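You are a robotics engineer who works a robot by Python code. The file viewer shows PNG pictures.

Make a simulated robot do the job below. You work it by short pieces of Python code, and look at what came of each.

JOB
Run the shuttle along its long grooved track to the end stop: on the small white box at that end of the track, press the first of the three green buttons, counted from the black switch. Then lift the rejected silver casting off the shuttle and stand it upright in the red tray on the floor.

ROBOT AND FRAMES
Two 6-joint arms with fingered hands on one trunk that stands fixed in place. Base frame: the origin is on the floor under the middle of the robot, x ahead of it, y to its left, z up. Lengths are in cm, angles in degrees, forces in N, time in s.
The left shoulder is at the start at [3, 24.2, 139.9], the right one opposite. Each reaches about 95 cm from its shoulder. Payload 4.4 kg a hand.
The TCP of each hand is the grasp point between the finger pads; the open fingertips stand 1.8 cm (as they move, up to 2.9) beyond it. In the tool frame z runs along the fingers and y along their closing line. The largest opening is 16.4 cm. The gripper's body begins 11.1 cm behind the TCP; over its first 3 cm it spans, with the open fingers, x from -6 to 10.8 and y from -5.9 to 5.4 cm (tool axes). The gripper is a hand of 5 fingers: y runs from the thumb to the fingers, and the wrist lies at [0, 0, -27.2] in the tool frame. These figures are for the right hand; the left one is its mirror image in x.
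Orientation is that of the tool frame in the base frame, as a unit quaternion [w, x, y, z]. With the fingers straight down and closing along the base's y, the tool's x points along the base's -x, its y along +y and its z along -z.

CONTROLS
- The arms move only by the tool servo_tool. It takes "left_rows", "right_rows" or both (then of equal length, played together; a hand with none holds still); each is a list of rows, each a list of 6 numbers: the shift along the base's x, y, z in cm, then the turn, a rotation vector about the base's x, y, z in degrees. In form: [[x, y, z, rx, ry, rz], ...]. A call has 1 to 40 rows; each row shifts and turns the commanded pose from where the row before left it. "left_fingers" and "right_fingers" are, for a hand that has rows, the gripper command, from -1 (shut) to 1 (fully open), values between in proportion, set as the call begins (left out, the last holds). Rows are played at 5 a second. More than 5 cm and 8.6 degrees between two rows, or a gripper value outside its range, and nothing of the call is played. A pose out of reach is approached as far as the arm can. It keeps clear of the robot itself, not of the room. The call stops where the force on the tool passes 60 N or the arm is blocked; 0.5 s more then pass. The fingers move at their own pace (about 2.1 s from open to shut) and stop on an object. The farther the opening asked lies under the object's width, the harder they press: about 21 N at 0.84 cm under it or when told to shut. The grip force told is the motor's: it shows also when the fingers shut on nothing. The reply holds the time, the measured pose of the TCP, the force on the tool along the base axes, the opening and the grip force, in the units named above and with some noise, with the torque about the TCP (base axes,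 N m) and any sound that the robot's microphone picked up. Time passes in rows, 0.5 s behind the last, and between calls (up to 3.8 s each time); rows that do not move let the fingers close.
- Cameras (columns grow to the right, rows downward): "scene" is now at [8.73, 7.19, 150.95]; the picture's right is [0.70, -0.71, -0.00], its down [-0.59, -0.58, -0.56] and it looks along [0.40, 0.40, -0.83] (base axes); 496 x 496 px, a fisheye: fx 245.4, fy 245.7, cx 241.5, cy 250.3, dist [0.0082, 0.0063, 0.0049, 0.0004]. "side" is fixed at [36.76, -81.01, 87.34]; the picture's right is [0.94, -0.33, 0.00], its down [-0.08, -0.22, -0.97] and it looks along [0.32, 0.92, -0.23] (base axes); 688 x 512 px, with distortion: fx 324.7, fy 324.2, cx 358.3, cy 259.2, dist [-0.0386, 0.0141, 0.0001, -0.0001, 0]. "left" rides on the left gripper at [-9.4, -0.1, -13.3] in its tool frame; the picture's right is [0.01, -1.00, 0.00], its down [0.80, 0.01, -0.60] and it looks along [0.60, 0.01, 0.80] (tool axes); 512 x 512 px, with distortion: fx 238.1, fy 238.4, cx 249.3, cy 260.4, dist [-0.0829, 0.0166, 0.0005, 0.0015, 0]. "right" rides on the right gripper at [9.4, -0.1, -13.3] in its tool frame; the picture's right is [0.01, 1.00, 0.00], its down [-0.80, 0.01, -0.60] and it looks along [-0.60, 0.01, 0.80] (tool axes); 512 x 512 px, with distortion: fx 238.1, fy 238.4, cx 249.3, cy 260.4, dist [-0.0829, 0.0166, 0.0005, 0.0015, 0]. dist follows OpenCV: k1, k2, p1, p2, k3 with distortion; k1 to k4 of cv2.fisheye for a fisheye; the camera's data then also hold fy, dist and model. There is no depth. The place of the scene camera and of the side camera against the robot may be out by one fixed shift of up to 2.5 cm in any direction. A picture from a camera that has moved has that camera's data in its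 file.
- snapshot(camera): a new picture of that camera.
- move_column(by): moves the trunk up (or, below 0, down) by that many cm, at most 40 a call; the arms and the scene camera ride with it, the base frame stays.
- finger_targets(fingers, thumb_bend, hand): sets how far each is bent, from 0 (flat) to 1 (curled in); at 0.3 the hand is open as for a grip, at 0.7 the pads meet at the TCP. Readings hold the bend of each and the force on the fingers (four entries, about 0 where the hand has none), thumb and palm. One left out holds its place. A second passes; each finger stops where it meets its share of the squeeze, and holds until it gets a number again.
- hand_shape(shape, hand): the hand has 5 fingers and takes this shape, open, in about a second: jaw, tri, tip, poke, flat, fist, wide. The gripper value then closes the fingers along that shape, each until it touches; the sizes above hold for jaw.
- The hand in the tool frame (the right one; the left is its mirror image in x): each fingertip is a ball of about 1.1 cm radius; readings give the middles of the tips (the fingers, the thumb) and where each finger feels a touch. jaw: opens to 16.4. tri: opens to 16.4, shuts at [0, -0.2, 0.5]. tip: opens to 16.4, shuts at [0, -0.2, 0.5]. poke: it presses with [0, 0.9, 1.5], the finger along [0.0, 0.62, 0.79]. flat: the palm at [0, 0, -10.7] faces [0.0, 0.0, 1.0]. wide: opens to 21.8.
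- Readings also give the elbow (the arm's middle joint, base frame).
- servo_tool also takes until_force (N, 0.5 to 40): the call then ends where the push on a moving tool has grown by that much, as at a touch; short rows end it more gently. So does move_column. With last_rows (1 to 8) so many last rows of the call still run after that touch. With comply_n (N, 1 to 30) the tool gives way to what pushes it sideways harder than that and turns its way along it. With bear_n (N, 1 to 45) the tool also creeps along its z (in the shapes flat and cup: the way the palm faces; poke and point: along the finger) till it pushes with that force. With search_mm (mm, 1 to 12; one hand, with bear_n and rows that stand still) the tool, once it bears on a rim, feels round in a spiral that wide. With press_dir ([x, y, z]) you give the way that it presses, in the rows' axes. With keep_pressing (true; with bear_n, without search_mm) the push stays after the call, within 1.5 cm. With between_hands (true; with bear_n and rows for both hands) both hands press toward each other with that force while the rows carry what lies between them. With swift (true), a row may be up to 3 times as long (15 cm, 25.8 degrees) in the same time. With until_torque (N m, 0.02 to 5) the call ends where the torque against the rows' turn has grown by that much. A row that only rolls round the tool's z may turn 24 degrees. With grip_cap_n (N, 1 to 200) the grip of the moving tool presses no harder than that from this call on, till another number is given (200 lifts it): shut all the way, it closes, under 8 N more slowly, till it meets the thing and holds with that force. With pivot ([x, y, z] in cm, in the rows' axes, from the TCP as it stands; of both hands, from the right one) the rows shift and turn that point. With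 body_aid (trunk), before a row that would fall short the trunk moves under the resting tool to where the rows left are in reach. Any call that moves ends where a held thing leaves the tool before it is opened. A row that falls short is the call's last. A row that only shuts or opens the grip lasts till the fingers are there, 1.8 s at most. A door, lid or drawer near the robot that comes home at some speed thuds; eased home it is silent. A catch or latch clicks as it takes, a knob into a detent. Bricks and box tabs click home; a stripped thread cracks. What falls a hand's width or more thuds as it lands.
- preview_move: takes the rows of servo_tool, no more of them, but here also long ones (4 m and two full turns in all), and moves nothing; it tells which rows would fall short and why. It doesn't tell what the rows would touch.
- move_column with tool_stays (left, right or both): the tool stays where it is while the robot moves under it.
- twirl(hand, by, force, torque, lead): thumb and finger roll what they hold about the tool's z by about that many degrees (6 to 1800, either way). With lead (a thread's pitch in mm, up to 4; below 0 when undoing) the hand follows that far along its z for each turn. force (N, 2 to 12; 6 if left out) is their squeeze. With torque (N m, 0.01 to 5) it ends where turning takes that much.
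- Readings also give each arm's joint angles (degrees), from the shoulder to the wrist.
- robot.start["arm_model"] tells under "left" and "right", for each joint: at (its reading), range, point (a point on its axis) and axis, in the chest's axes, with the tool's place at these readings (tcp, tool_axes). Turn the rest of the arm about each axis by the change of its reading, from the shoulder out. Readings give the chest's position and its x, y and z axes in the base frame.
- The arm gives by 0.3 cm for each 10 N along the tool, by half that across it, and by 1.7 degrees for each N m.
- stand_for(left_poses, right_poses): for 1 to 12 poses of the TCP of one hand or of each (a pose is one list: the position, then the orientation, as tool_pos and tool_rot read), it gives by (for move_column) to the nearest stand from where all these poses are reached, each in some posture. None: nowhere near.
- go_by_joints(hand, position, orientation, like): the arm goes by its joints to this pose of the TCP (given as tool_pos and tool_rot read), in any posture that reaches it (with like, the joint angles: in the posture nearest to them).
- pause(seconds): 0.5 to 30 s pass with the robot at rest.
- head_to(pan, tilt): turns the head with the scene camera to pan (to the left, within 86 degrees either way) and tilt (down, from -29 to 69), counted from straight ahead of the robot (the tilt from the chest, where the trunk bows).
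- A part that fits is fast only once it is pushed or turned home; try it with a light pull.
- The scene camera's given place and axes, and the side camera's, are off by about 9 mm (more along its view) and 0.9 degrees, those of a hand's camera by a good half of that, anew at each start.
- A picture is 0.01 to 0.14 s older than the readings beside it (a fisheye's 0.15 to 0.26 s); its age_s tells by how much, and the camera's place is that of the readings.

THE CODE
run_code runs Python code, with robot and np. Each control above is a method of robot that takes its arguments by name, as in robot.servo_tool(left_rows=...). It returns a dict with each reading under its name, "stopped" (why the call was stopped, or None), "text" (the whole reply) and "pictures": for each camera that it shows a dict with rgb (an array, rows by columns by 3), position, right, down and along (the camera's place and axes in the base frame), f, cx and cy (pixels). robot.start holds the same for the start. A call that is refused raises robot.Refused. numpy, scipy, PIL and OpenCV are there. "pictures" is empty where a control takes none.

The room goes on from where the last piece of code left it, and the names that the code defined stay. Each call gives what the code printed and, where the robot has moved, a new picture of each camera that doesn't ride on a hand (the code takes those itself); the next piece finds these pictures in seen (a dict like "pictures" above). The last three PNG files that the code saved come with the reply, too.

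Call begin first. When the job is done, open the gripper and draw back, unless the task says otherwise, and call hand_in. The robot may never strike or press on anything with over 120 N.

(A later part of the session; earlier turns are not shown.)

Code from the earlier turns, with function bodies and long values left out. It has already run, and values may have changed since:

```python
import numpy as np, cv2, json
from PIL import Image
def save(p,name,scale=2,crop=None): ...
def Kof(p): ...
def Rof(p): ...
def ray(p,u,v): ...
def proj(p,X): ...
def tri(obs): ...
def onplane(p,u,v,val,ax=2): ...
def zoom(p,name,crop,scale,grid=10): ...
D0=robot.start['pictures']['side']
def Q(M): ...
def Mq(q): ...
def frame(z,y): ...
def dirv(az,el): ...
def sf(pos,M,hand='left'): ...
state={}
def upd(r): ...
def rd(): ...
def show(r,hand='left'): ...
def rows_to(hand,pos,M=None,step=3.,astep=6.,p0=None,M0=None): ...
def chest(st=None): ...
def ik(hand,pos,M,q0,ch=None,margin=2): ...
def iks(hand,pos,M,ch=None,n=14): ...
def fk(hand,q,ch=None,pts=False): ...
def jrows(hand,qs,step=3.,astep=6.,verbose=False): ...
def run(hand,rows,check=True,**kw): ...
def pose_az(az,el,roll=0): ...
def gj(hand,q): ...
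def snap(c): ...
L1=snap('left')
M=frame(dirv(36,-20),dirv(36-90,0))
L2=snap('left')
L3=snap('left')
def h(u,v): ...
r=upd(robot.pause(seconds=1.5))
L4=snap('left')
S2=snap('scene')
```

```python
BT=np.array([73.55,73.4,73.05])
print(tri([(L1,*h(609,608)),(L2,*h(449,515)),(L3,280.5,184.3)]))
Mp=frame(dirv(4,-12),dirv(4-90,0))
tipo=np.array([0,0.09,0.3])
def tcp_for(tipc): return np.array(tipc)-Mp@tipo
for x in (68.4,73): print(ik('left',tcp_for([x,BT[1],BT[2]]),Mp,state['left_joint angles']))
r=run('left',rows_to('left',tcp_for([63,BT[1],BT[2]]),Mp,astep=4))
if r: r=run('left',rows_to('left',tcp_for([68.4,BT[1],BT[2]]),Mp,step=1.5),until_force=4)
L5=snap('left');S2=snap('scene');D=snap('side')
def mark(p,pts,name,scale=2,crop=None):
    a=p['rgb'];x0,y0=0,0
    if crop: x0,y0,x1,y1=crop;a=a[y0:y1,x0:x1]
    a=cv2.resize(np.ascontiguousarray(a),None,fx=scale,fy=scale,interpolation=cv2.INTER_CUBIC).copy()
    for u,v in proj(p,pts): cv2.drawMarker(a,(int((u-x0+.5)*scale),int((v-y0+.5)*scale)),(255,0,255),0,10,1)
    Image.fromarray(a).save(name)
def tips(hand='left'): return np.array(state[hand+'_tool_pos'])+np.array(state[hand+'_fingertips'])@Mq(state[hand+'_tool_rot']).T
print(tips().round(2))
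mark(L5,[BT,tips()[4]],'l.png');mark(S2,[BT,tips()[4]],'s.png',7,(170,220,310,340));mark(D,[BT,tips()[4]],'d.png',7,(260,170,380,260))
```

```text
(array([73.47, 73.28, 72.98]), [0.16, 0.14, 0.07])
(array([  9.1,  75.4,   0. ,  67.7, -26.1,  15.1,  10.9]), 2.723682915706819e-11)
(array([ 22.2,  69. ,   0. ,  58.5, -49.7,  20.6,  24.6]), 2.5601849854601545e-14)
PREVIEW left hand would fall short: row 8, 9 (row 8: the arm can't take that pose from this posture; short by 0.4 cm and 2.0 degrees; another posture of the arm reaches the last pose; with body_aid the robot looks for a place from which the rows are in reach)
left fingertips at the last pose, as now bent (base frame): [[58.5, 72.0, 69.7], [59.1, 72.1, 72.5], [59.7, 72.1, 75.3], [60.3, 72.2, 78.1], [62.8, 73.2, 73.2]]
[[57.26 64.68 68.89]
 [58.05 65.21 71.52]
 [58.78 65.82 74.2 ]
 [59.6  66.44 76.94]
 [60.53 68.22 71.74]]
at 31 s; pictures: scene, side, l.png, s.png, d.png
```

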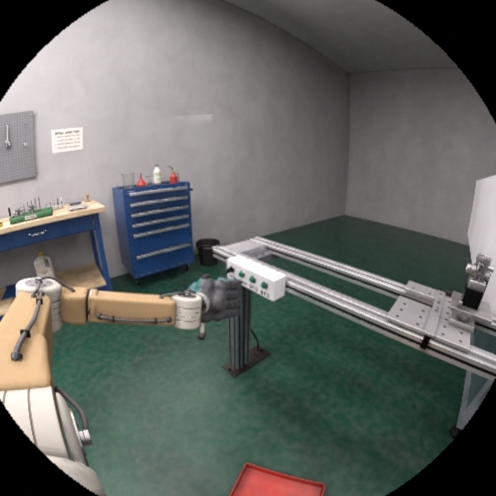

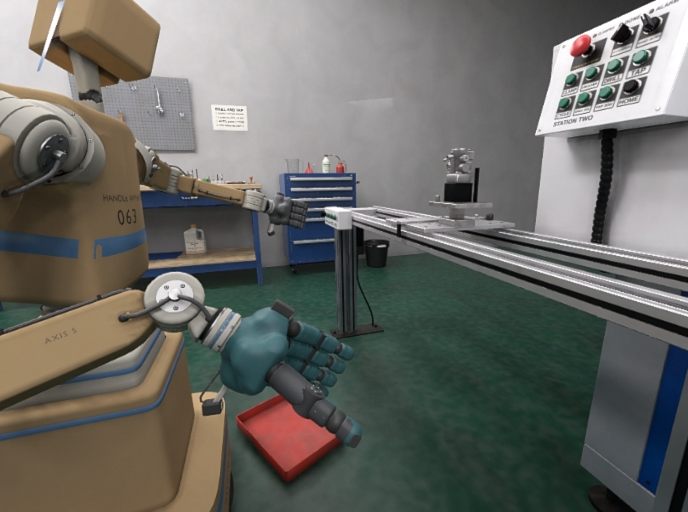

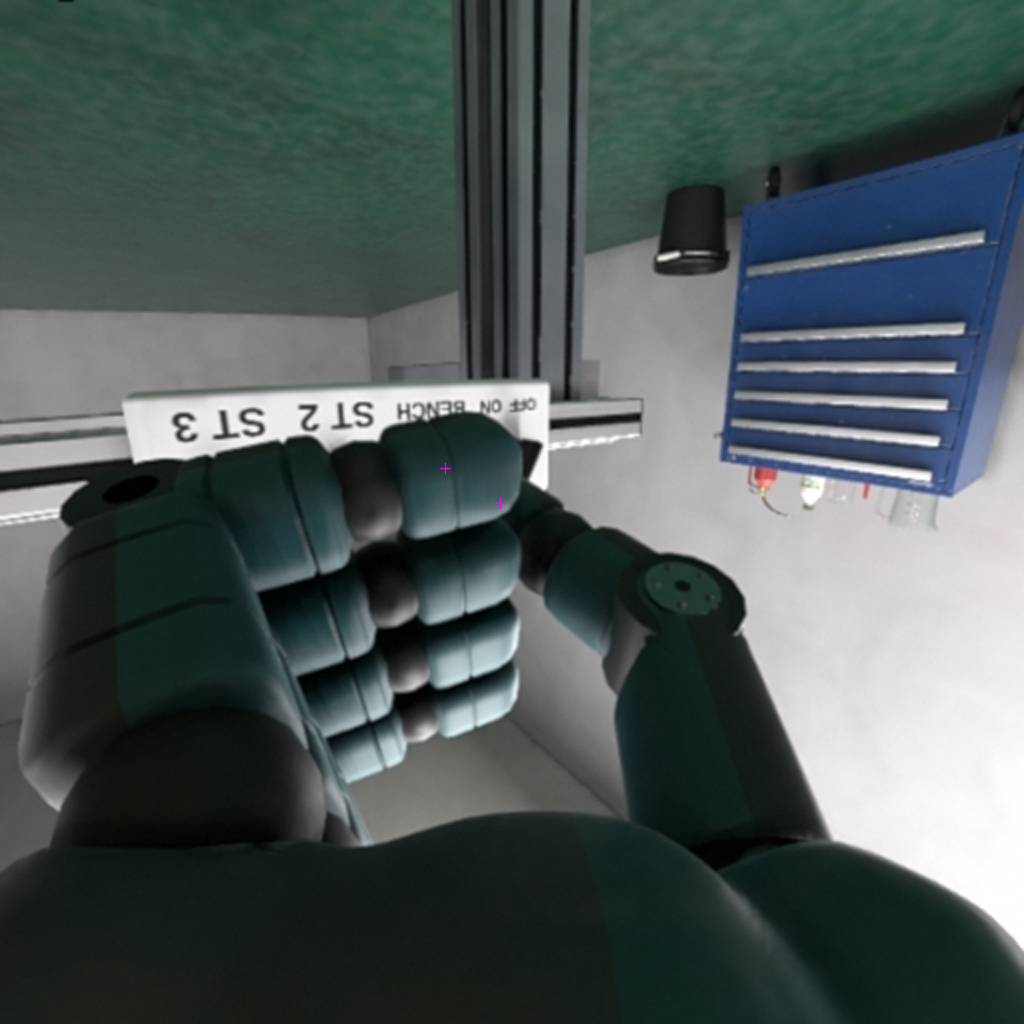

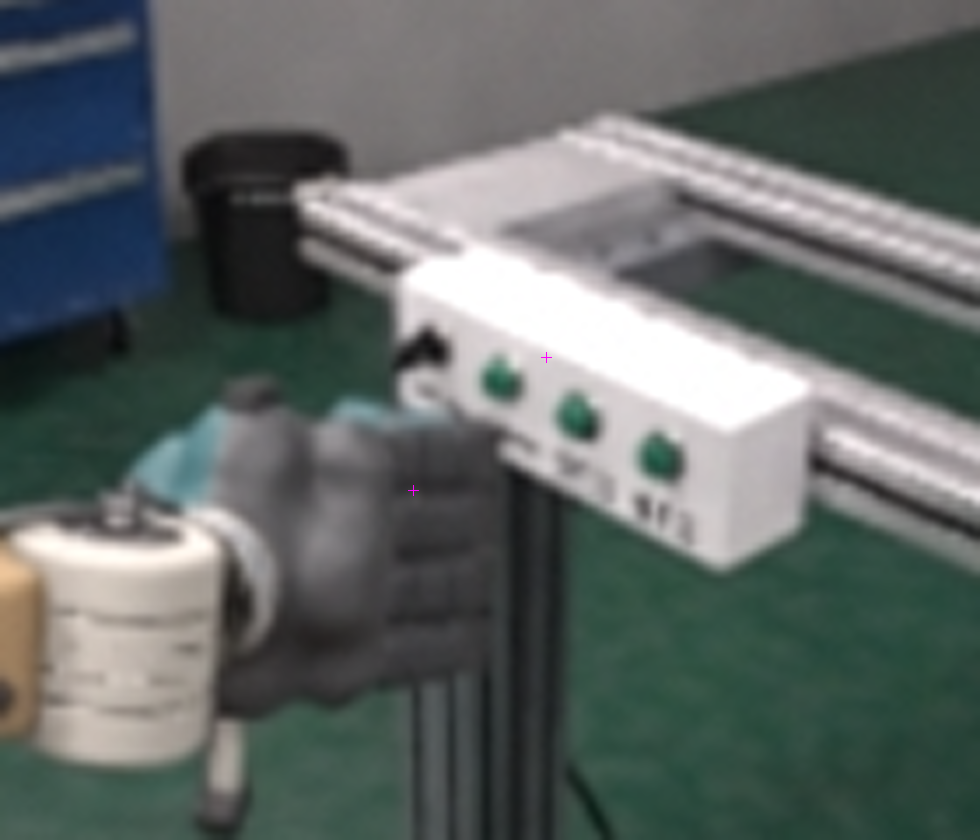

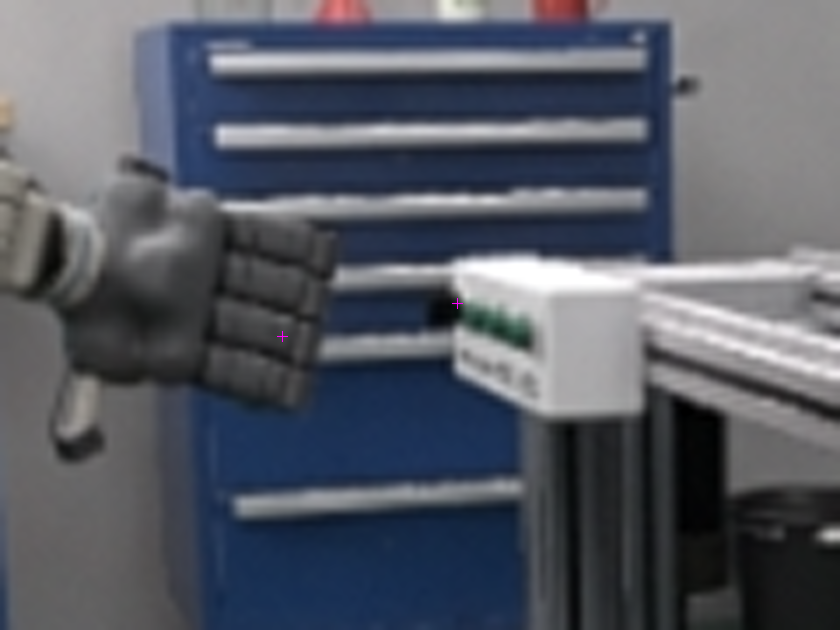

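```python
BT=np.array([73.5,73.33,73.0])
Mp=frame(dirv(0,-15),dirv(-90,0))
q0=[9,75,0,67,-26,15,10]
for x in (60,64,68.4,73.5): print(ik('left',tcp_for([x,BT[1],BT[2]]),Mp,q0))
q,e=ik('left',tcp_for([63,BT[1],BT[2]]),Mp,q0)
qa=np.array(state['left_joint angles'])
for s in np.linspace(0,1,6):
    p,Mx=fk('left',qa+(q-qa)*s);print(p.round(1),Mx[:,2].round(2))
```

```text
(array([-17.1,  91.2,   0. ,  75.7,  36.4,  23.3, -33.5]), 3.355103819414204e-11)
(array([-2.2, 83. ,  0. , 70.5, -2.5, 20. , -4.5]), 3.947630739382345e-14)
(array([ 11.9,  75.9,   0. ,  63.3, -34. ,  23.4,  17.2]), 9.926351609804494e-13)
(array([ 27.1,  68.9,   0. ,  52. , -53.1,  30. ,  24.4]), 1.2469273152464781e-14)
[60.2 68.1 72. ] [ 0.76  0.56 -0.33]
[62.3 69.4 71.2] [ 0.83  0.45 -0.34]
[63.6 70.7 70.9] [ 0.88  0.34 -0.33]
[64.1 71.8 71.1] [ 0.92  0.23 -0.32]
[63.8 72.7 71.8] [ 0.95  0.12 -0.29]
[62.7 73.5 73.1] [ 0.97  0.   -0.26]
at 31 s; pictures: none, as the robot has not moved
```

```python
r=gj('left',q)
r=run('left',rows_to('left',tcp_for([68.4,BT[1],BT[2]]),Mp,step=.8),until_force=4)
L5=snap('left');S2=snap('scene');D=snap('side')
print(tips().round(2))
mark(L5,[BT,tips()[4]],'l.png');mark(S2,[BT,tips()[4]],'s.png',7,(170,220,310,340));mark(D,[BT,tips()[4]],'d.png',7,(260,170,380,260))
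```

```text
t 34.1 stopped None pos [62.62, 73.45, 73.06] rot [0.0, 0.795, 0.0, 0.607] F [-0.5, -0.9, 0.4] T [-0.01, -0.05, 0.02] w 0.01 g 0.1
   q [-6.4, 85.5, 0.0, 72.3, 9.1, 20.1, -13.3] elbow [8.23, 59.52, 91.0] chest [5.99, 0.26, 94.48] [0.9763, -0.0004, -0.2166] travel [-19.9, 54.3]
t 37.4 stopped None pos [68.06, 73.46, 73.24] rot [0.001, 0.791, -0.001, 0.612] F [-0.5, 0.0, -0.4] T [0.0, 0.01, -0.03] w 0.01 g 0.0
   q [11.2, 76.3, 0.0, 63.7, -31.2, 23.1, 14.7] elbow [12.74, 58.44, 85.42] chest [6.04, 0.26, 94.48] [0.9761, -0.0005, -0.2171] travel [-19.9, 54.3]
[[63.89 72.44 69.91]
 [64.6  72.4  72.62]
 [65.32 72.46 75.38]
 [66.09 72.47 78.19]
 [68.35 73.37 73.17]]
at 37 s; pictures: scene, side, l.png, s.png, d.png
```

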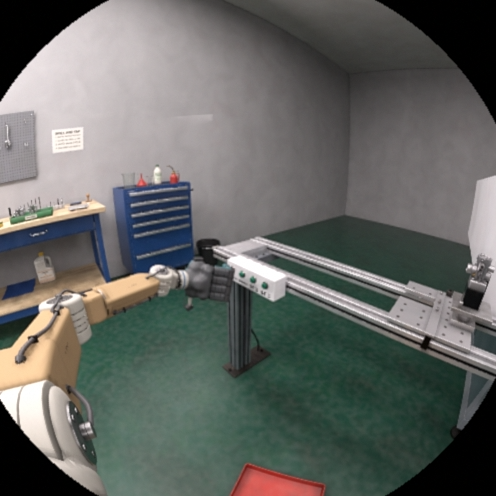

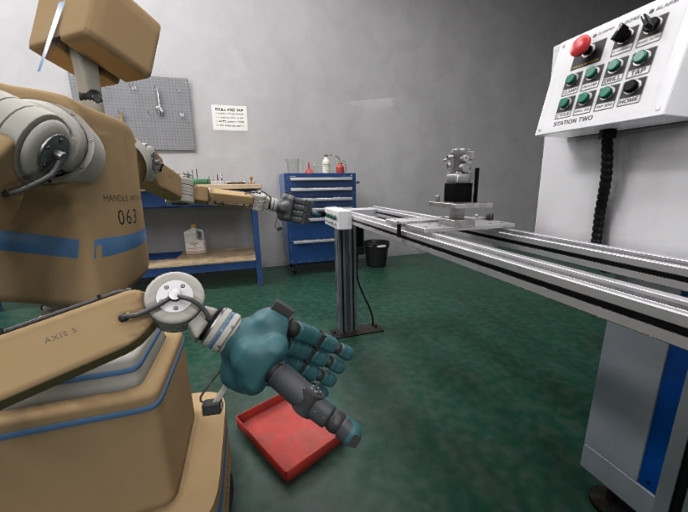

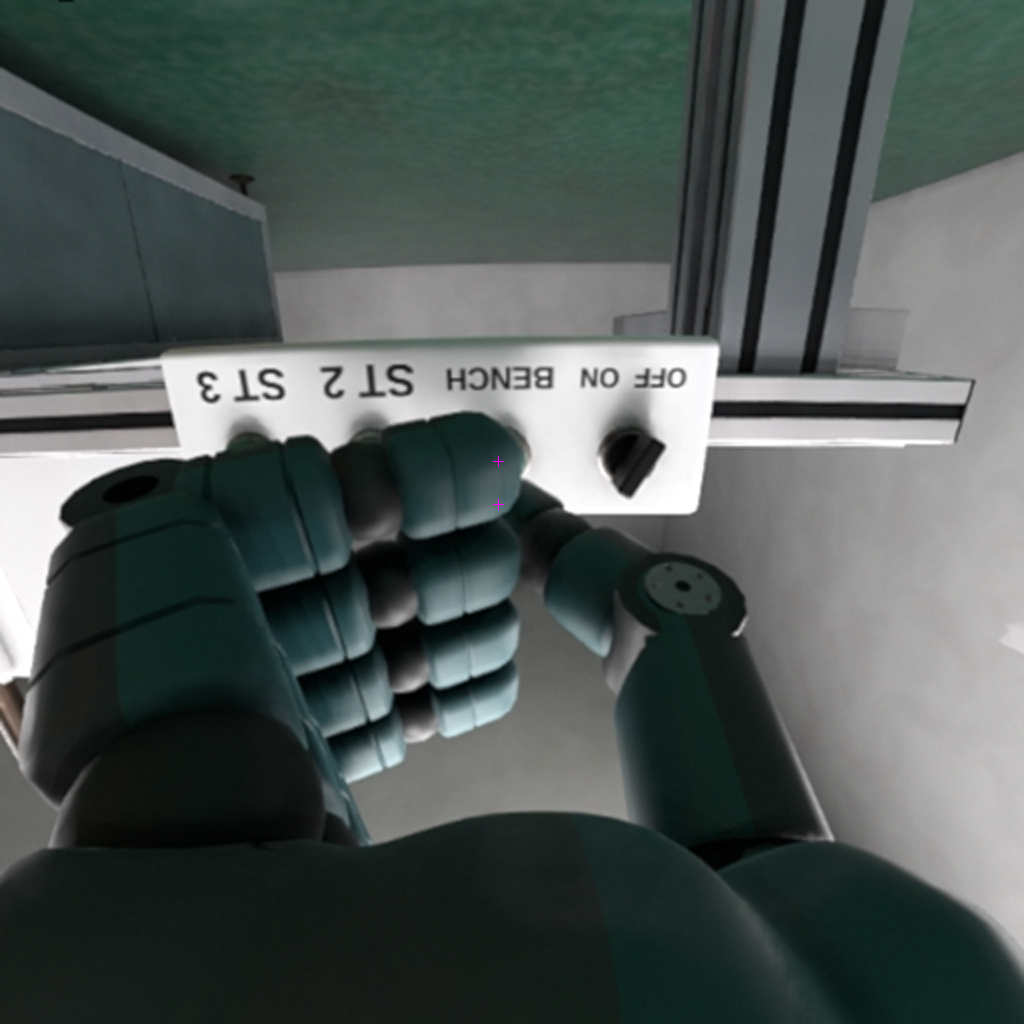

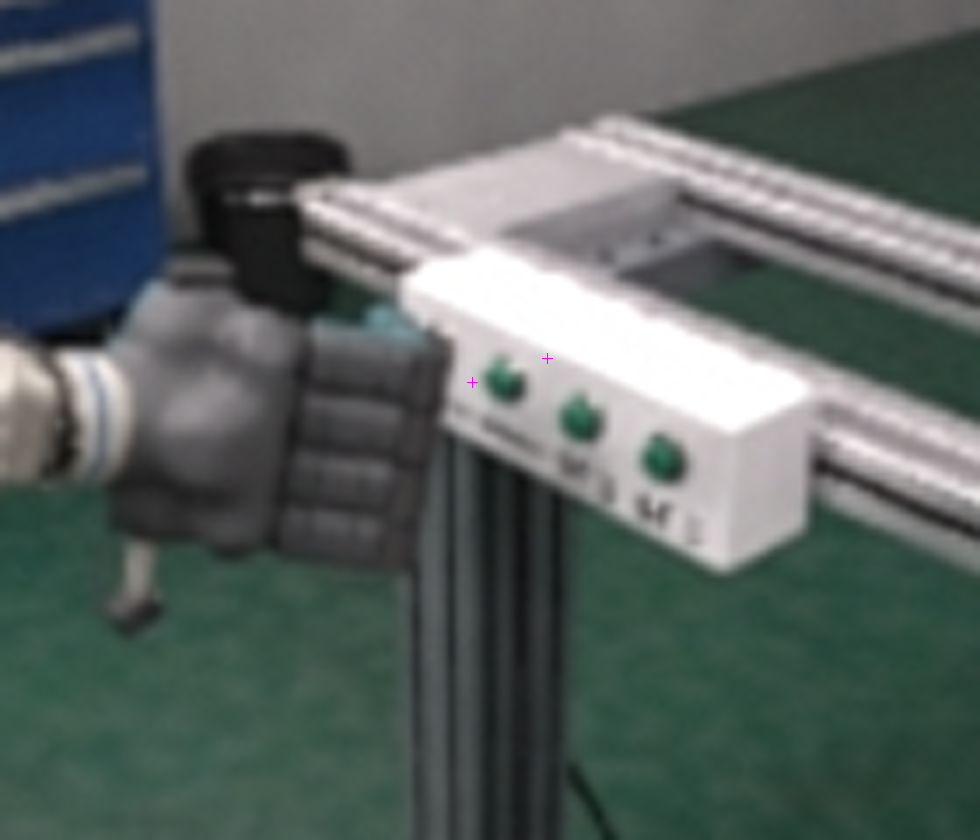

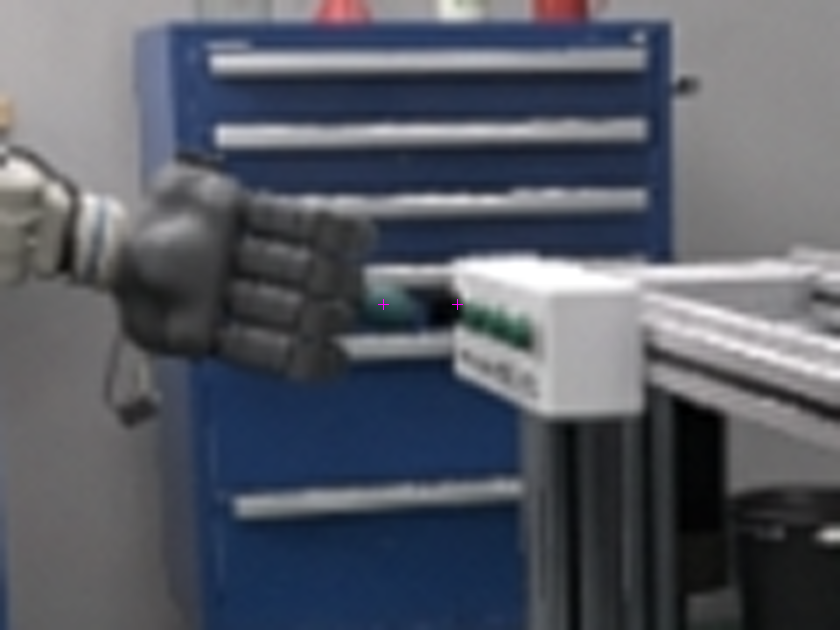

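```python
Ds=[snap('side') for i in range(6)]
Da=dict(Ds[0]);Da['rgb']=np.mean([d['rgb'] for d in Ds],0).astype(np.uint8)
zoom(Da,'d.png',(305,200,345,230),24,grid=5)
a=Da['rgb'].astype(int)
np.set_printoptions(linewidth=200,suppress=True)
print(np.arange(311,337));
for y in range(208,222): print(y,(a[y,311:337,1]-(a[y,311:337,0]+a[y,311:337,2])//2))
```

```text
[311 312 313 314 315 316 317 318 319 320 321 322 323 324 325 326 327 328 329 330 331 332 333 334 335 336]
208 [-1 -1 -2 -2 -2 -1 -2 -1 -2 -1 -2 -1 -1 -1 -2 -1 -1 -1 -1  0  0  0  0  0  0  0]
209 [ 0  1  0  0  0  0  0  0  0  0  0 -1  0  0 -1 -2 -1 -2 -1 -1  0  0  0  0  0 -1]
210 [ 2  3  3  4  4  4  3  1  0  0  1  0  0 -1 -1 -1 -1 -2 -1 -1 -1  0 -1 -1 -1 -1]
211 [ 3  5  7  8  8  7  6  3  0  0  0  0  0 -1  0  1  0  0 -1 -1 -1  0 -1 -1 -1 -1]
212 [ 3  7  9 10 10 10  9  5  1 -2 -1 -1  0  0  1  4  5  4  2  2  1  0 -1 -1 -1 -1]
213 [ 4  7 10 12 12 12 10  6  1 -2 -2 -1 -1  1  4  9 12 11  9  7  6  2  1  0  0 -1]
214 [ 4  6  9 11 11 11  9  6  0 -2 -2 -1  0  2  7 13 17 16 16 16 12  9  7  5  3  0]
215 [ 2  4  6  9  8  8  7  2 -1 -3 -2 -2 -1  1  5 12 17 18 21 21 19 16 15 13  7  2]
216 [ 0  1  2  4  4  4  3 -1 -3 -4 -3 -2 -2  0  3  8 12 14 18 21 20 21 22 20 11  3]
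217 [-1 -2  0  0  1  1 -1 -3 -3 -3 -3 -3 -2 -1  1  3  6  8 12 14 16 19 22 19 11  3]
218 [-2 -1 -1  0  0 -1 -1 -2 -1 -1 -2 -2 -2  0  0  0  1  3  5  7 10 14 17 15  8  3]
219 [ 0  1  1  0  0  0  0  0  0  0  0  0 -1  0  0  0  0  1  1  2  4  7  9  8  4  1]
220 [ 0  1  0 -1  0 -1  0  0  0 -1 -2 -1 -1  0  0 -1  0 -1  0  0  2  2  3  3  1  0]
221 [-1 -2 -2 -2 -2 -2 -2 -3 -2 -3 -3 -3 -2 -2 -2  0  0 -1  0 -1  0 -1  0  0  0 -1]
at 37 s; pictures: d.png
```

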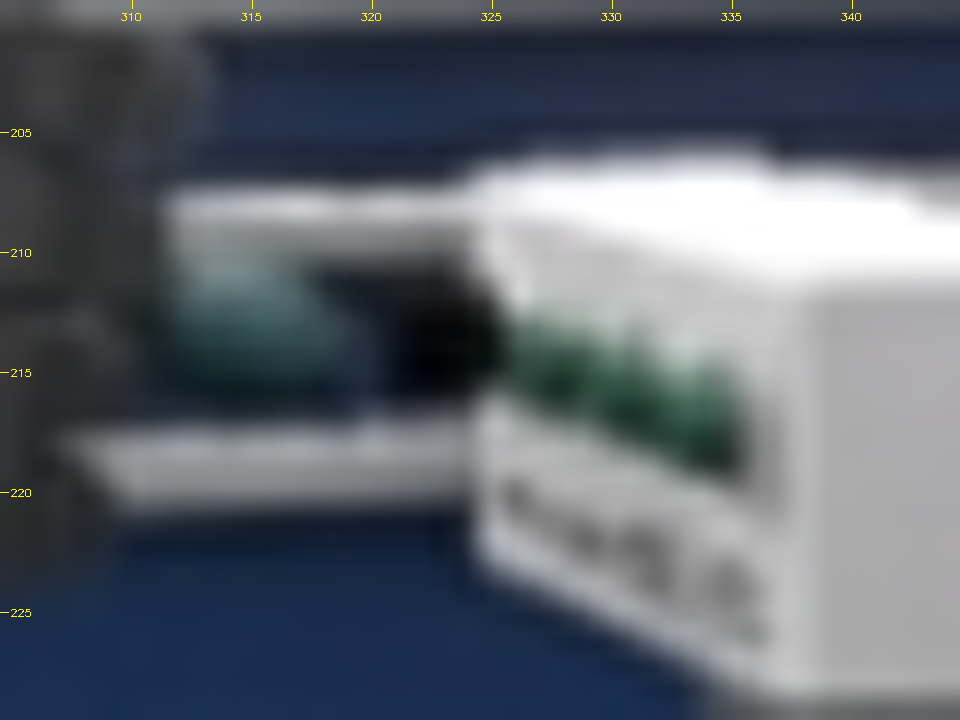

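```python
T=np.array([[-4.32,9.31,0.5],[-1.44,9.26,0.57],[1.4,9.28,0.57],[4.33,9.28,0.6],[-0.03,-9.63,0.22]])
Tw=np.array([62.15,59.81,77.85])+T@Mq([-0.178,0.781,0.254,0.542]).T
mark(L3,Tw,'l.png')
BT[2]=72.7
r=run('left',rows_to('left',tcp_for([70.5,BT[1],BT[2]]),Mp,step=.5),until_force=3)
print(tips()[4])
```

```text
t 38.7 stopped None pos [70.34, 73.55, 72.6] rot [-0.003, 0.795, 0.001, 0.607] F [-1.1, 0.3, 0.2] T [0.03, 0.02, 0.0] w 0.01 g 0.0
   q [17.7, 72.7, 0.0, 59.7, -43.2, 25.1, 21.3] elbow [15.06, 57.49, 83.79] chest [5.91, 0.31, 94.49] [0.976, -0.0004, -0.2176] travel [-19.9, 54.3]
[70.63250235 73.46177562 72.53029466]
at 39 s; pictures: scene, side, l.png
```

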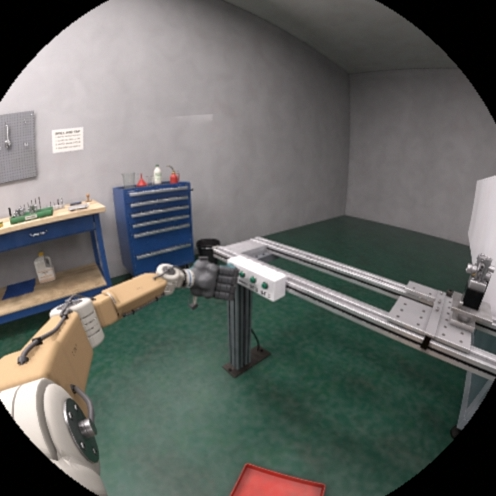

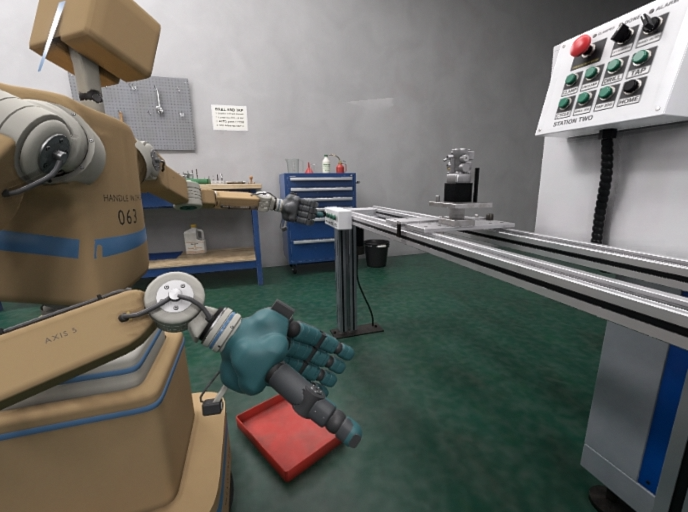

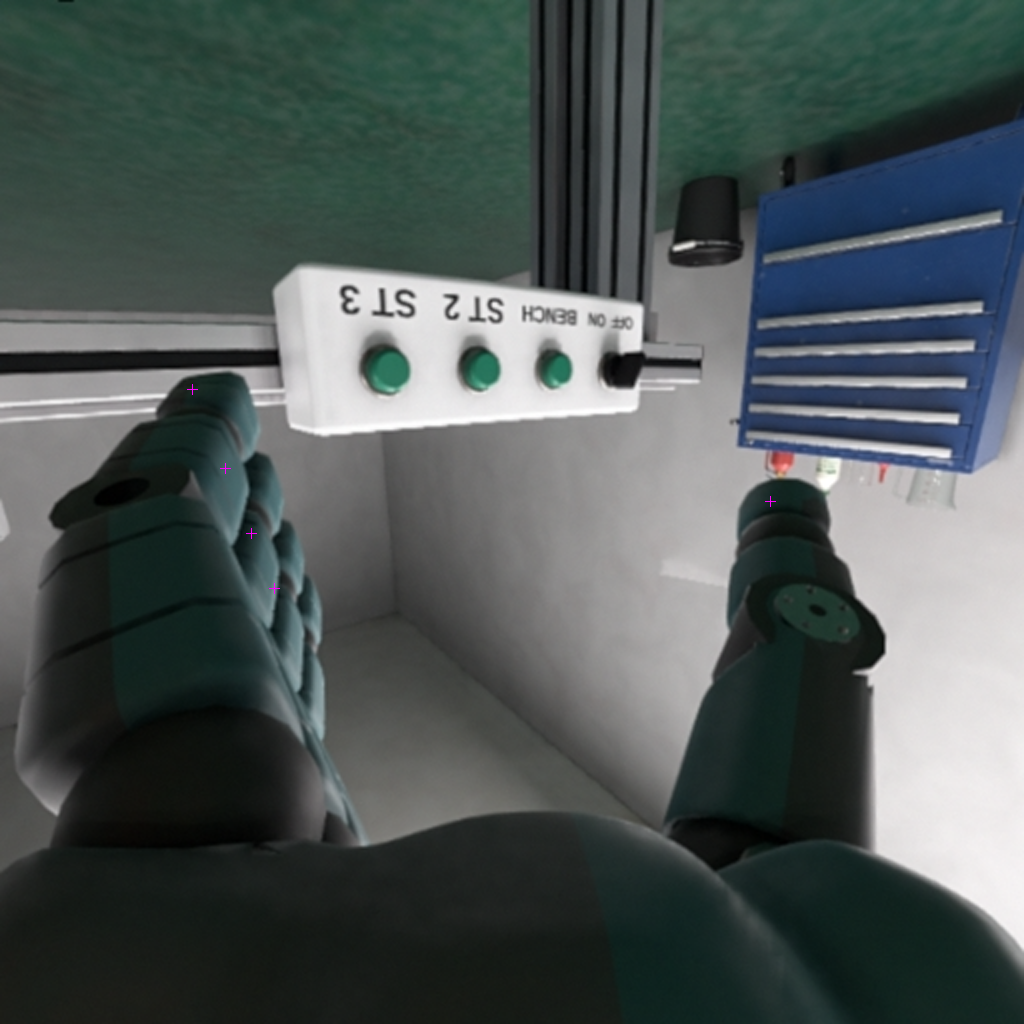

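```python
BT=np.array([73.5,72.95,72.6])
r=run('left',rows_to('left',tcp_for([70.8,BT[1],BT[2]]),Mp,step=.3),until_force=3)
r=run('left',[[.15,0,0,0,0,0]]*16,until_force=2.5)
print(tips()[4]);print(r['text'])
```

```text
t 39.6 stopped None pos [70.42, 72.91, 72.75] rot [0.003, 0.792, -0.001, 0.61] F [0.5, 0.5, -0.1] T [0.0, 0.0, -0.02] w 0.01 g 0.0
   q [17.9, 72.5, 0.0, 60.0, -43.0, 25.3, 21.2] elbow [15.03, 57.22, 83.54] chest [5.9, 0.31, 94.49] [0.9761, -0.0005, -0.2174] travel [-19.9, 54.3]
t 42.3 stopped stopped in row 11 (left hand): the force on the tool changed by as much as was asked; the commanded pose now lies on the row's line, as far along as the tool got pos [71.45, 72.99, 72.66] rot [0.003, 0.792, 0.0, 0.61] F [-3.3, -0.3, -0.8] T [0.0, -0.02, 0.0] w 0.01 g 0.1
   q [20.7, 71.2, 0.0, 57.9, -46.4, 26.5, 22.5] elbow [16.23, 56.92, 83.23] chest [5.88, 0.31, 94.49] [0.9761, -0.0005, -0.2172] travel [-19.8, 54.3]
[71.81477498 72.96815684 72.55340691]
t: 42.3
left_tool_pos: [71.45, 72.99, 72.66]
left_tool_rot: [0.003, 0.792, 0.0, 0.61]
left_ft_force: [-3.3, -0.3, -0.8]
left_ft_torque: [0.0, -0.02, 0.0]
left_gripper_width: 0.01
left_finger_force: 0.1
left_shape: poke
left_bend: [0.77, 0.7]
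left_finger forces: [0.0, 0.0, 0.1, 0.0, 2.7, 0.0]
left_fingertips: [[-4.27, 1.03, -3.2], [-1.47, 1.07, -3.19], [1.38, 1.01, -3.19], [4.3, 1.0, -3.15], [-0.01, 0.02, 0.38]]
left_touch: [-, -, -, -, [0.91, -0.02, 2.07]]
left_joint angles: [20.7, 71.2, 0.0, 57.9, -46.4, 26.5, 22.5]
left_elbow: [16.23, 56.92, 83.23]
right_tool_pos: [47.91, -39.6, 55.54]
right_tool_rot: [0.444, 0.024, 0.89, -0.101]
right_ft_force: [0.6, 0.2, 0.0]
right_ft_torque: [0.02, 0.03, -0.03]
right_gripper_width: 16.38
right_finger_force: 0.1
right_shape: jaw
right_bend: [0.3, 0.3]
right_finger forces: [0.1, 0.1, 0.0, 0.0, 0.1, 0.1]
right_fingertips: [[4.35, 9.24, 0.67], [1.44, 9.27, 0.68], [-1.39, 9.31, 0.66], [-4.26, 9.26, 0.7], [-0.04, -9.65, 0.36]]
right_joint angles: [-14.7, 34.5, 0.0, 135.7, -0.7, -58.0, -59.7]
right_elbow: [-4.67, -44.32, 67.51]
left joints allow a turn about the tool's z of: [190.0, -150.0]
trunk travel left (down, up): [-19.8, 54.3]
chest position: [5.88, 0.31, 94.49]
chest axes: [[0.9761, -0.0005, -0.2172], [0.0001, 1.0, -0.0021], [0.2172, 0.002, 0.9761]]
head pan, tilt: [50.0, 20.0]
stopped in row 11 (left hand): the force on the tool changed by as much as was asked; the commanded pose now lies on the row's line, as far along as the tool got
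at 42 s; pictures: scene, side
```

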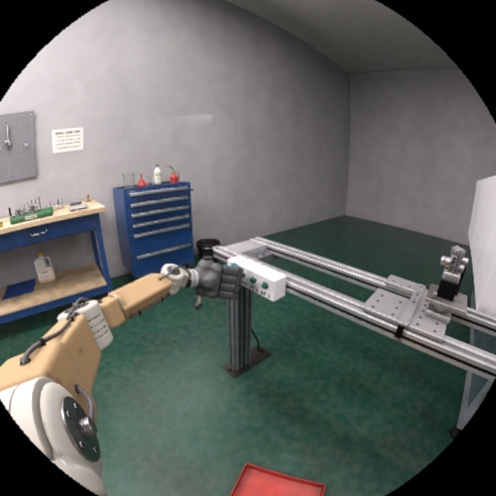

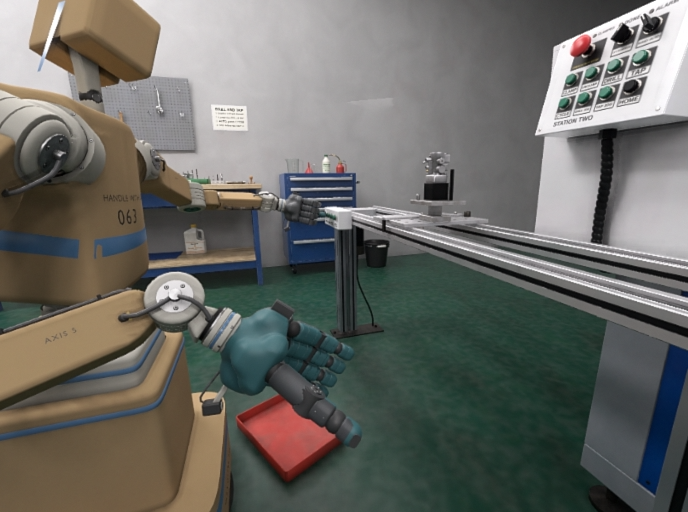

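```python
r=run('left',[[-1,0,0,0,0,0]]*5,check=False)
fr=[]
for i in range(4):
    fr.append(snap('side')['rgb'][120:260,300:520]); r=upd(robot.pause(seconds=2))
    if 'sound' in r['text'] : print(r['text'])
save(np.vstack([np.hstack(fr[:2]),np.hstack(fr[2:])]),'d.png',2.5)
```

```text
t 45.5 stopped None pos [66.51, 73.08, 72.68] rot [0.004, 0.793, -0.001, 0.609] F [0.7, 0.5, -0.4] T [0.0, -0.03, 0.03] w 0.01 g 0.0
   q [6.3, 78.3, 0.0, 67.3, -22.5, 20.8, 9.4] elbow [11.18, 58.84, 86.55] chest [5.86, 0.31, 94.5] [0.9762, -0.0006, -0.217] travel [-19.8, 54.3]
at 54 s; pictures: scene, side, d.png
```

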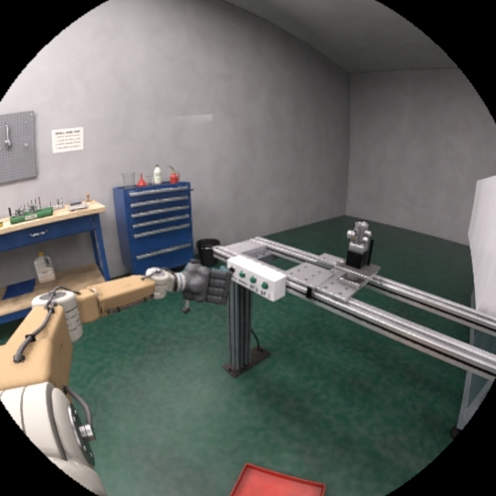

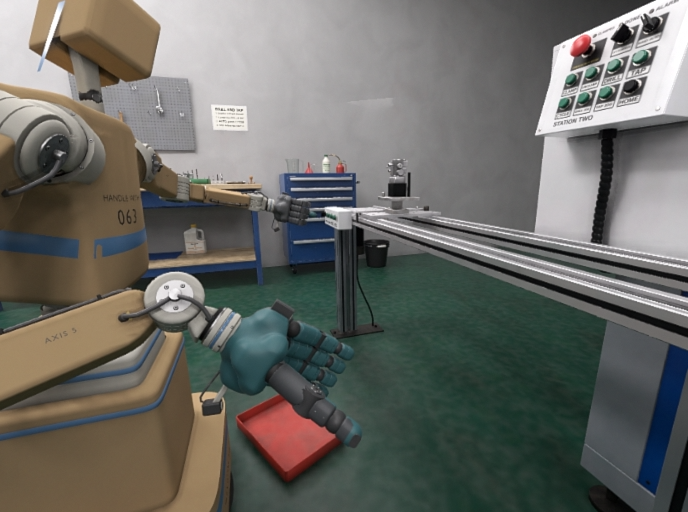

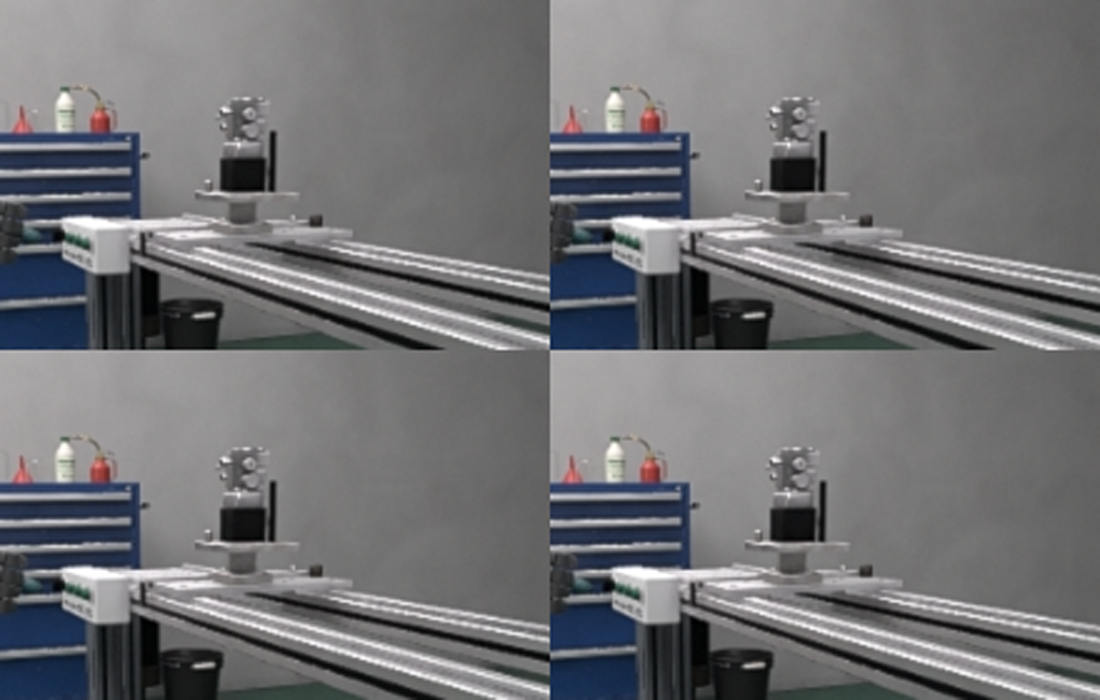

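```python
D=snap('side');
robot.head_to(pan=30,tilt=5);S3=snap('scene')
zoom(S3,'s.png',(110,200,330,360),5)
zoom(D,'d.png',(315,145,455,245),8)
print(onplane(D,396,160,94.1,0),onplane(D0,460,150,94.1,0))
```

```text
[94.1  38.56 96.01] [94.1  -1.97 96.24]
at 55 s; pictures: scene, side, s.png, d.png
```

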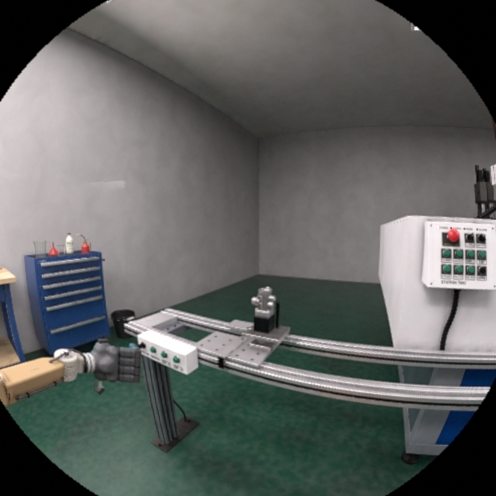

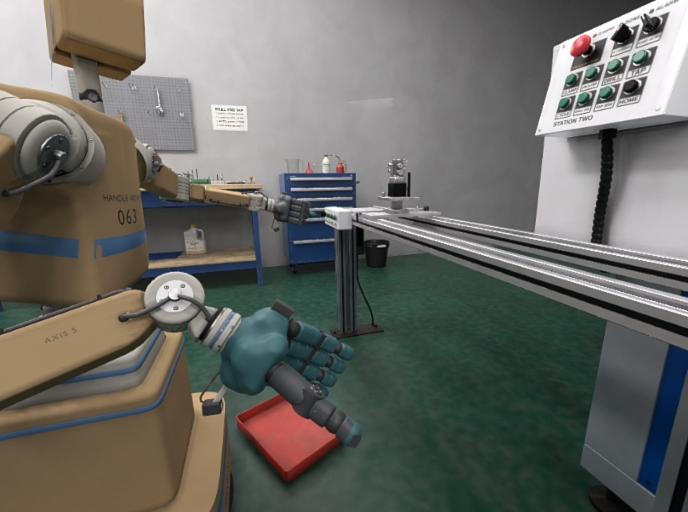

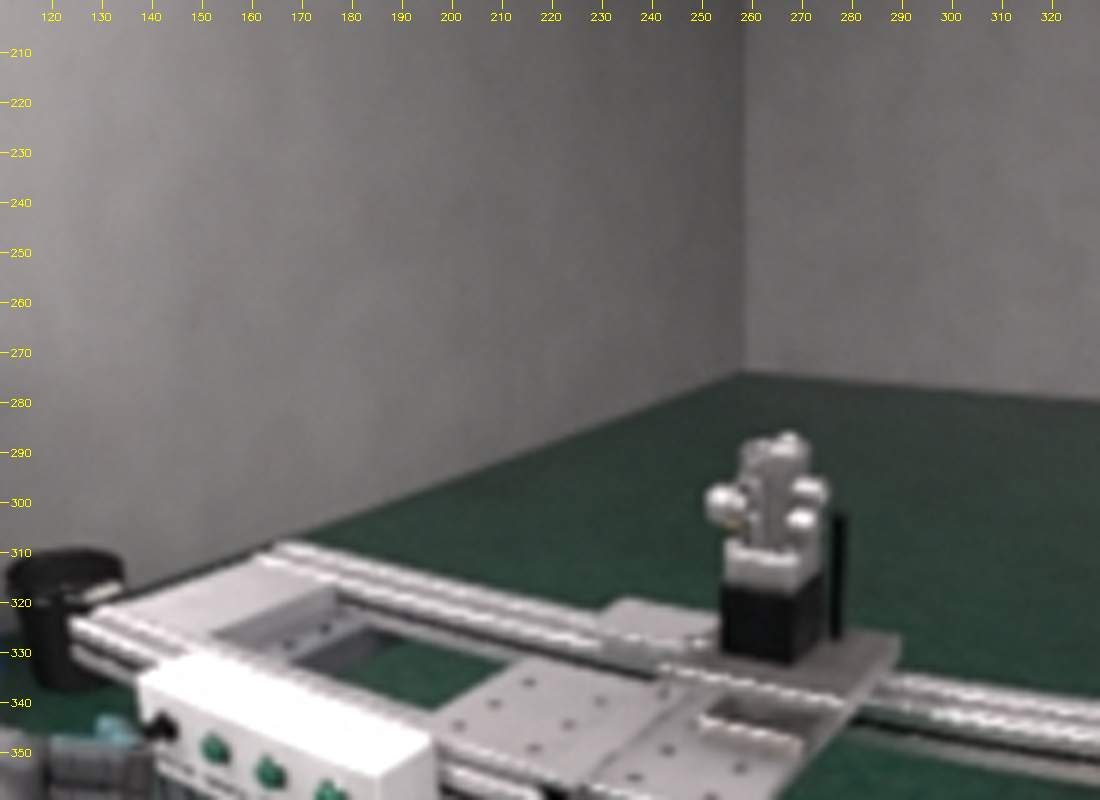

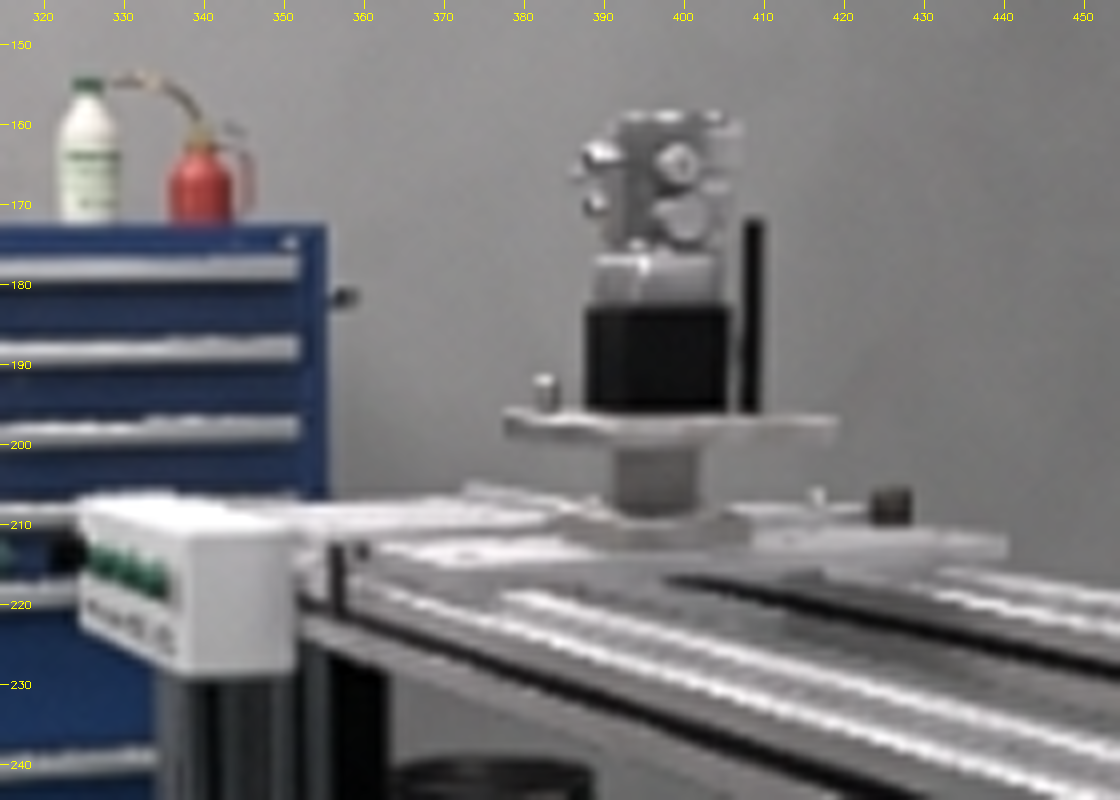

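```python
Da=snap('side')
r=run('left',rows_to('left',tcp_for([70.5,BT[1],BT[2]]),Mp,step=.6),until_force=3)
r=run('left',[[.12,0,0,0,0,0]]*15,until_force=5)
print(r['left_finger forces'],r.get('left_touch'))
r=upd(robot.pause(seconds=2));print(r['left_finger forces'],r['left_ft_force'],r['left_tool_pos'])
Db=snap('side')
r=run('left',[[-1,0,0,0,0,0]]*8,check=False)
Dc=snap('side')
save(np.hstack([d['rgb'][140:250,310:450] for d in (Da,Db,Dc)]),'d.png',3)
```

```text
t 56.6 stopped None pos [70.35, 72.95, 72.7] rot [-0.001, 0.794, 0.001, 0.607] F [0.1, 0.1, -0.1] T [0.03, 0.01, 0.03] w 0.01 g 0.0
   q [16.8, 73.1, 0.0, 61.5, -43.6, 24.0, 22.5] elbow [14.61, 57.4, 83.75] chest [5.91, 0.31, 94.49] [0.9761, -0.0004, -0.2175] travel [-19.8, 54.3]
t 60.4 stopped stopped in row 15 (left hand): the force on the tool changed by as much as was asked; the commanded pose now lies on the row's line, as far along as the tool got pos [71.73, 73.09, 72.7] rot [-0.002, 0.794, 0.001, 0.608] F [-4.1, 0.6, 0.7] T [0.01, -0.04, 0.0] w 0.01 g 0.0
   q [21.2, 71.0, 0.0, 58.1, -49.0, 26.0, 24.5] elbow [16.55, 56.67, 83.32] chest [5.96, 0.12, 94.5] [0.9762, -0.0004, -0.2169] travel [-19.8, 54.3]
   !! heard: click
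[0.0, 0.1, 0.0, 0.0, 4.4, 0.1] [None, None, None, None, [0.89, -0.03, 2.11]]
[0.1, 0.0, 0.0, 0.1, 4.2, 0.0] [-5.7, 0.2, 1.6] [71.73, 73.07, 72.7]
t 65.2 stopped None pos [63.87, 72.74, 72.62] rot [-0.003, 0.795, 0.002, 0.607] F [-0.2, -0.5, 0.2] T [0.0, -0.01, -0.01] w 0.01 g 0.1
   q [-3.0, 83.2, 0.0, 72.4, 0.5, 18.2, -7.6] elbow [8.66, 59.76, 89.49] chest [5.95, 0.13, 94.5] [0.9762, -0.0004, -0.2168] travel [-19.8, 54.3]
at 65 s; pictures: scene, side, d.png
```

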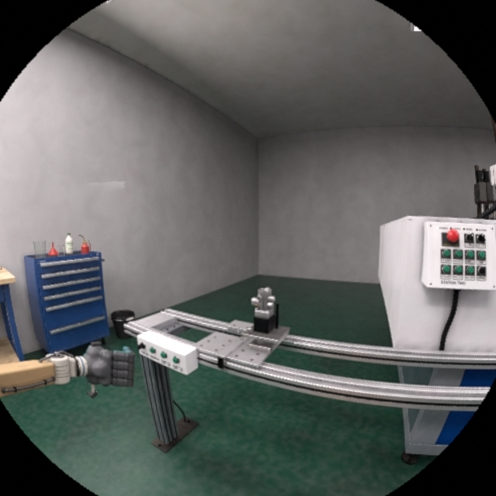

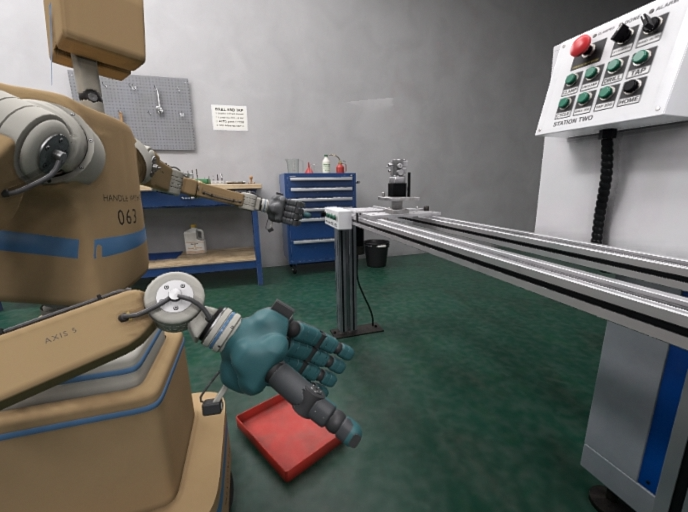

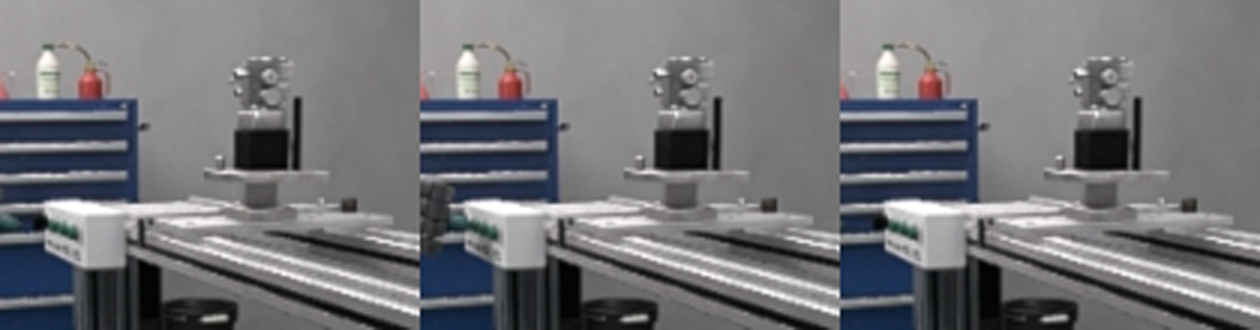

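```python
CH={-19.9:chest()}
r=gj('left',[-10,70,0,105,-10,-25,-10])
r=upd(robot.hand_shape(shape='jaw',hand='left'))
robot.head_to(pan=20,tilt=20)
for k in range(4):
    r=upd(robot.move_column(by=-5 if k<3 else -4.7));print(r['stopped'],r['trunk travel left (down, up)'],r['chest position'],r['chest axes'][0],r['left_tool_pos'],r['right_tool_pos'],r['right_joint angles'],r['left_joint angles'])
    CH[r['trunk travel left (down, up)'][0]]=chest()
    print('   fk err',fk('left',state['left_joint angles'])[0]-state['left_tool_pos'])
```

```text
t 67.6 stopped None pos [59.61, 60.41, 62.14] rot [-0.094, 0.82, 0.069, 0.56] F [-0.1, -0.7, -0.5] T [-0.02, -0.01, -0.04] w 0.01 g 0.0
   q [-10.2, 70.2, 0.0, 105.0, -10.7, -24.8, -9.4] elbow [3.68, 57.65, 82.4] chest [5.94, -0.02, 94.47] [0.9763, -0.0003, -0.2165] travel [-19.8, 54.3]
None [-14.8, 59.3] [7.29, 0.1, 89.67] [0.9622, -0.0004, -0.2723] [59.63, 60.58, 57.12] [48.01, -39.43, 50.69] [-14.6, 36.7, 0.0, 137.3, -2.2, -57.3, -56.3] [-12.0, 74.4, 0.0, 106.8, -19.5, -25.9, 3.6]
   fk err [-0.16316905 -0.23345903  0.25258189]
None [-9.8, 64.3] [9.09, 0.18, 84.51] [0.9414, -0.0005, -0.3372] [59.51, 60.37, 52.12] [47.89, -39.53, 45.68] [-14.7, 40.0, 0.0, 139.4, -4.5, -56.3, -50.8] [-14.9, 80.4, 0.0, 108.9, -29.7, -29.1, 19.7]
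   fk err [0.00455155 0.03576177 0.11331217]
None [-4.8, 69.3] [10.82, 0.1, 79.61] [0.9141, -0.0006, -0.4056] [59.67, 60.36, 47.21] [47.92, -39.64, 40.58] [-14.9, 43.5, 0.0, 141.3, -7.4, -55.5, -45.2] [-18.8, 87.8, 0.0, 110.8, -38.5, -34.7, 35.5]
   fk err [-0.19683182 -0.08644045  0.0860168 ]
None [-0.1, 74.0] [12.67, 0.03, 74.82] [0.8799, -0.0005, -0.4752] [59.57, 60.34, 42.46] [47.93, -39.69, 35.99] [-15.3, 47.2, 0.0, 143.1, -11.5, -54.6, -38.3] [-27.2, 101.3, 0.0, 112.1, -45.4, -45.7, 55.5]
   fk err [-0.03589656 -0.05022099  0.09307082]
at 74 s; pictures: scene, side
```

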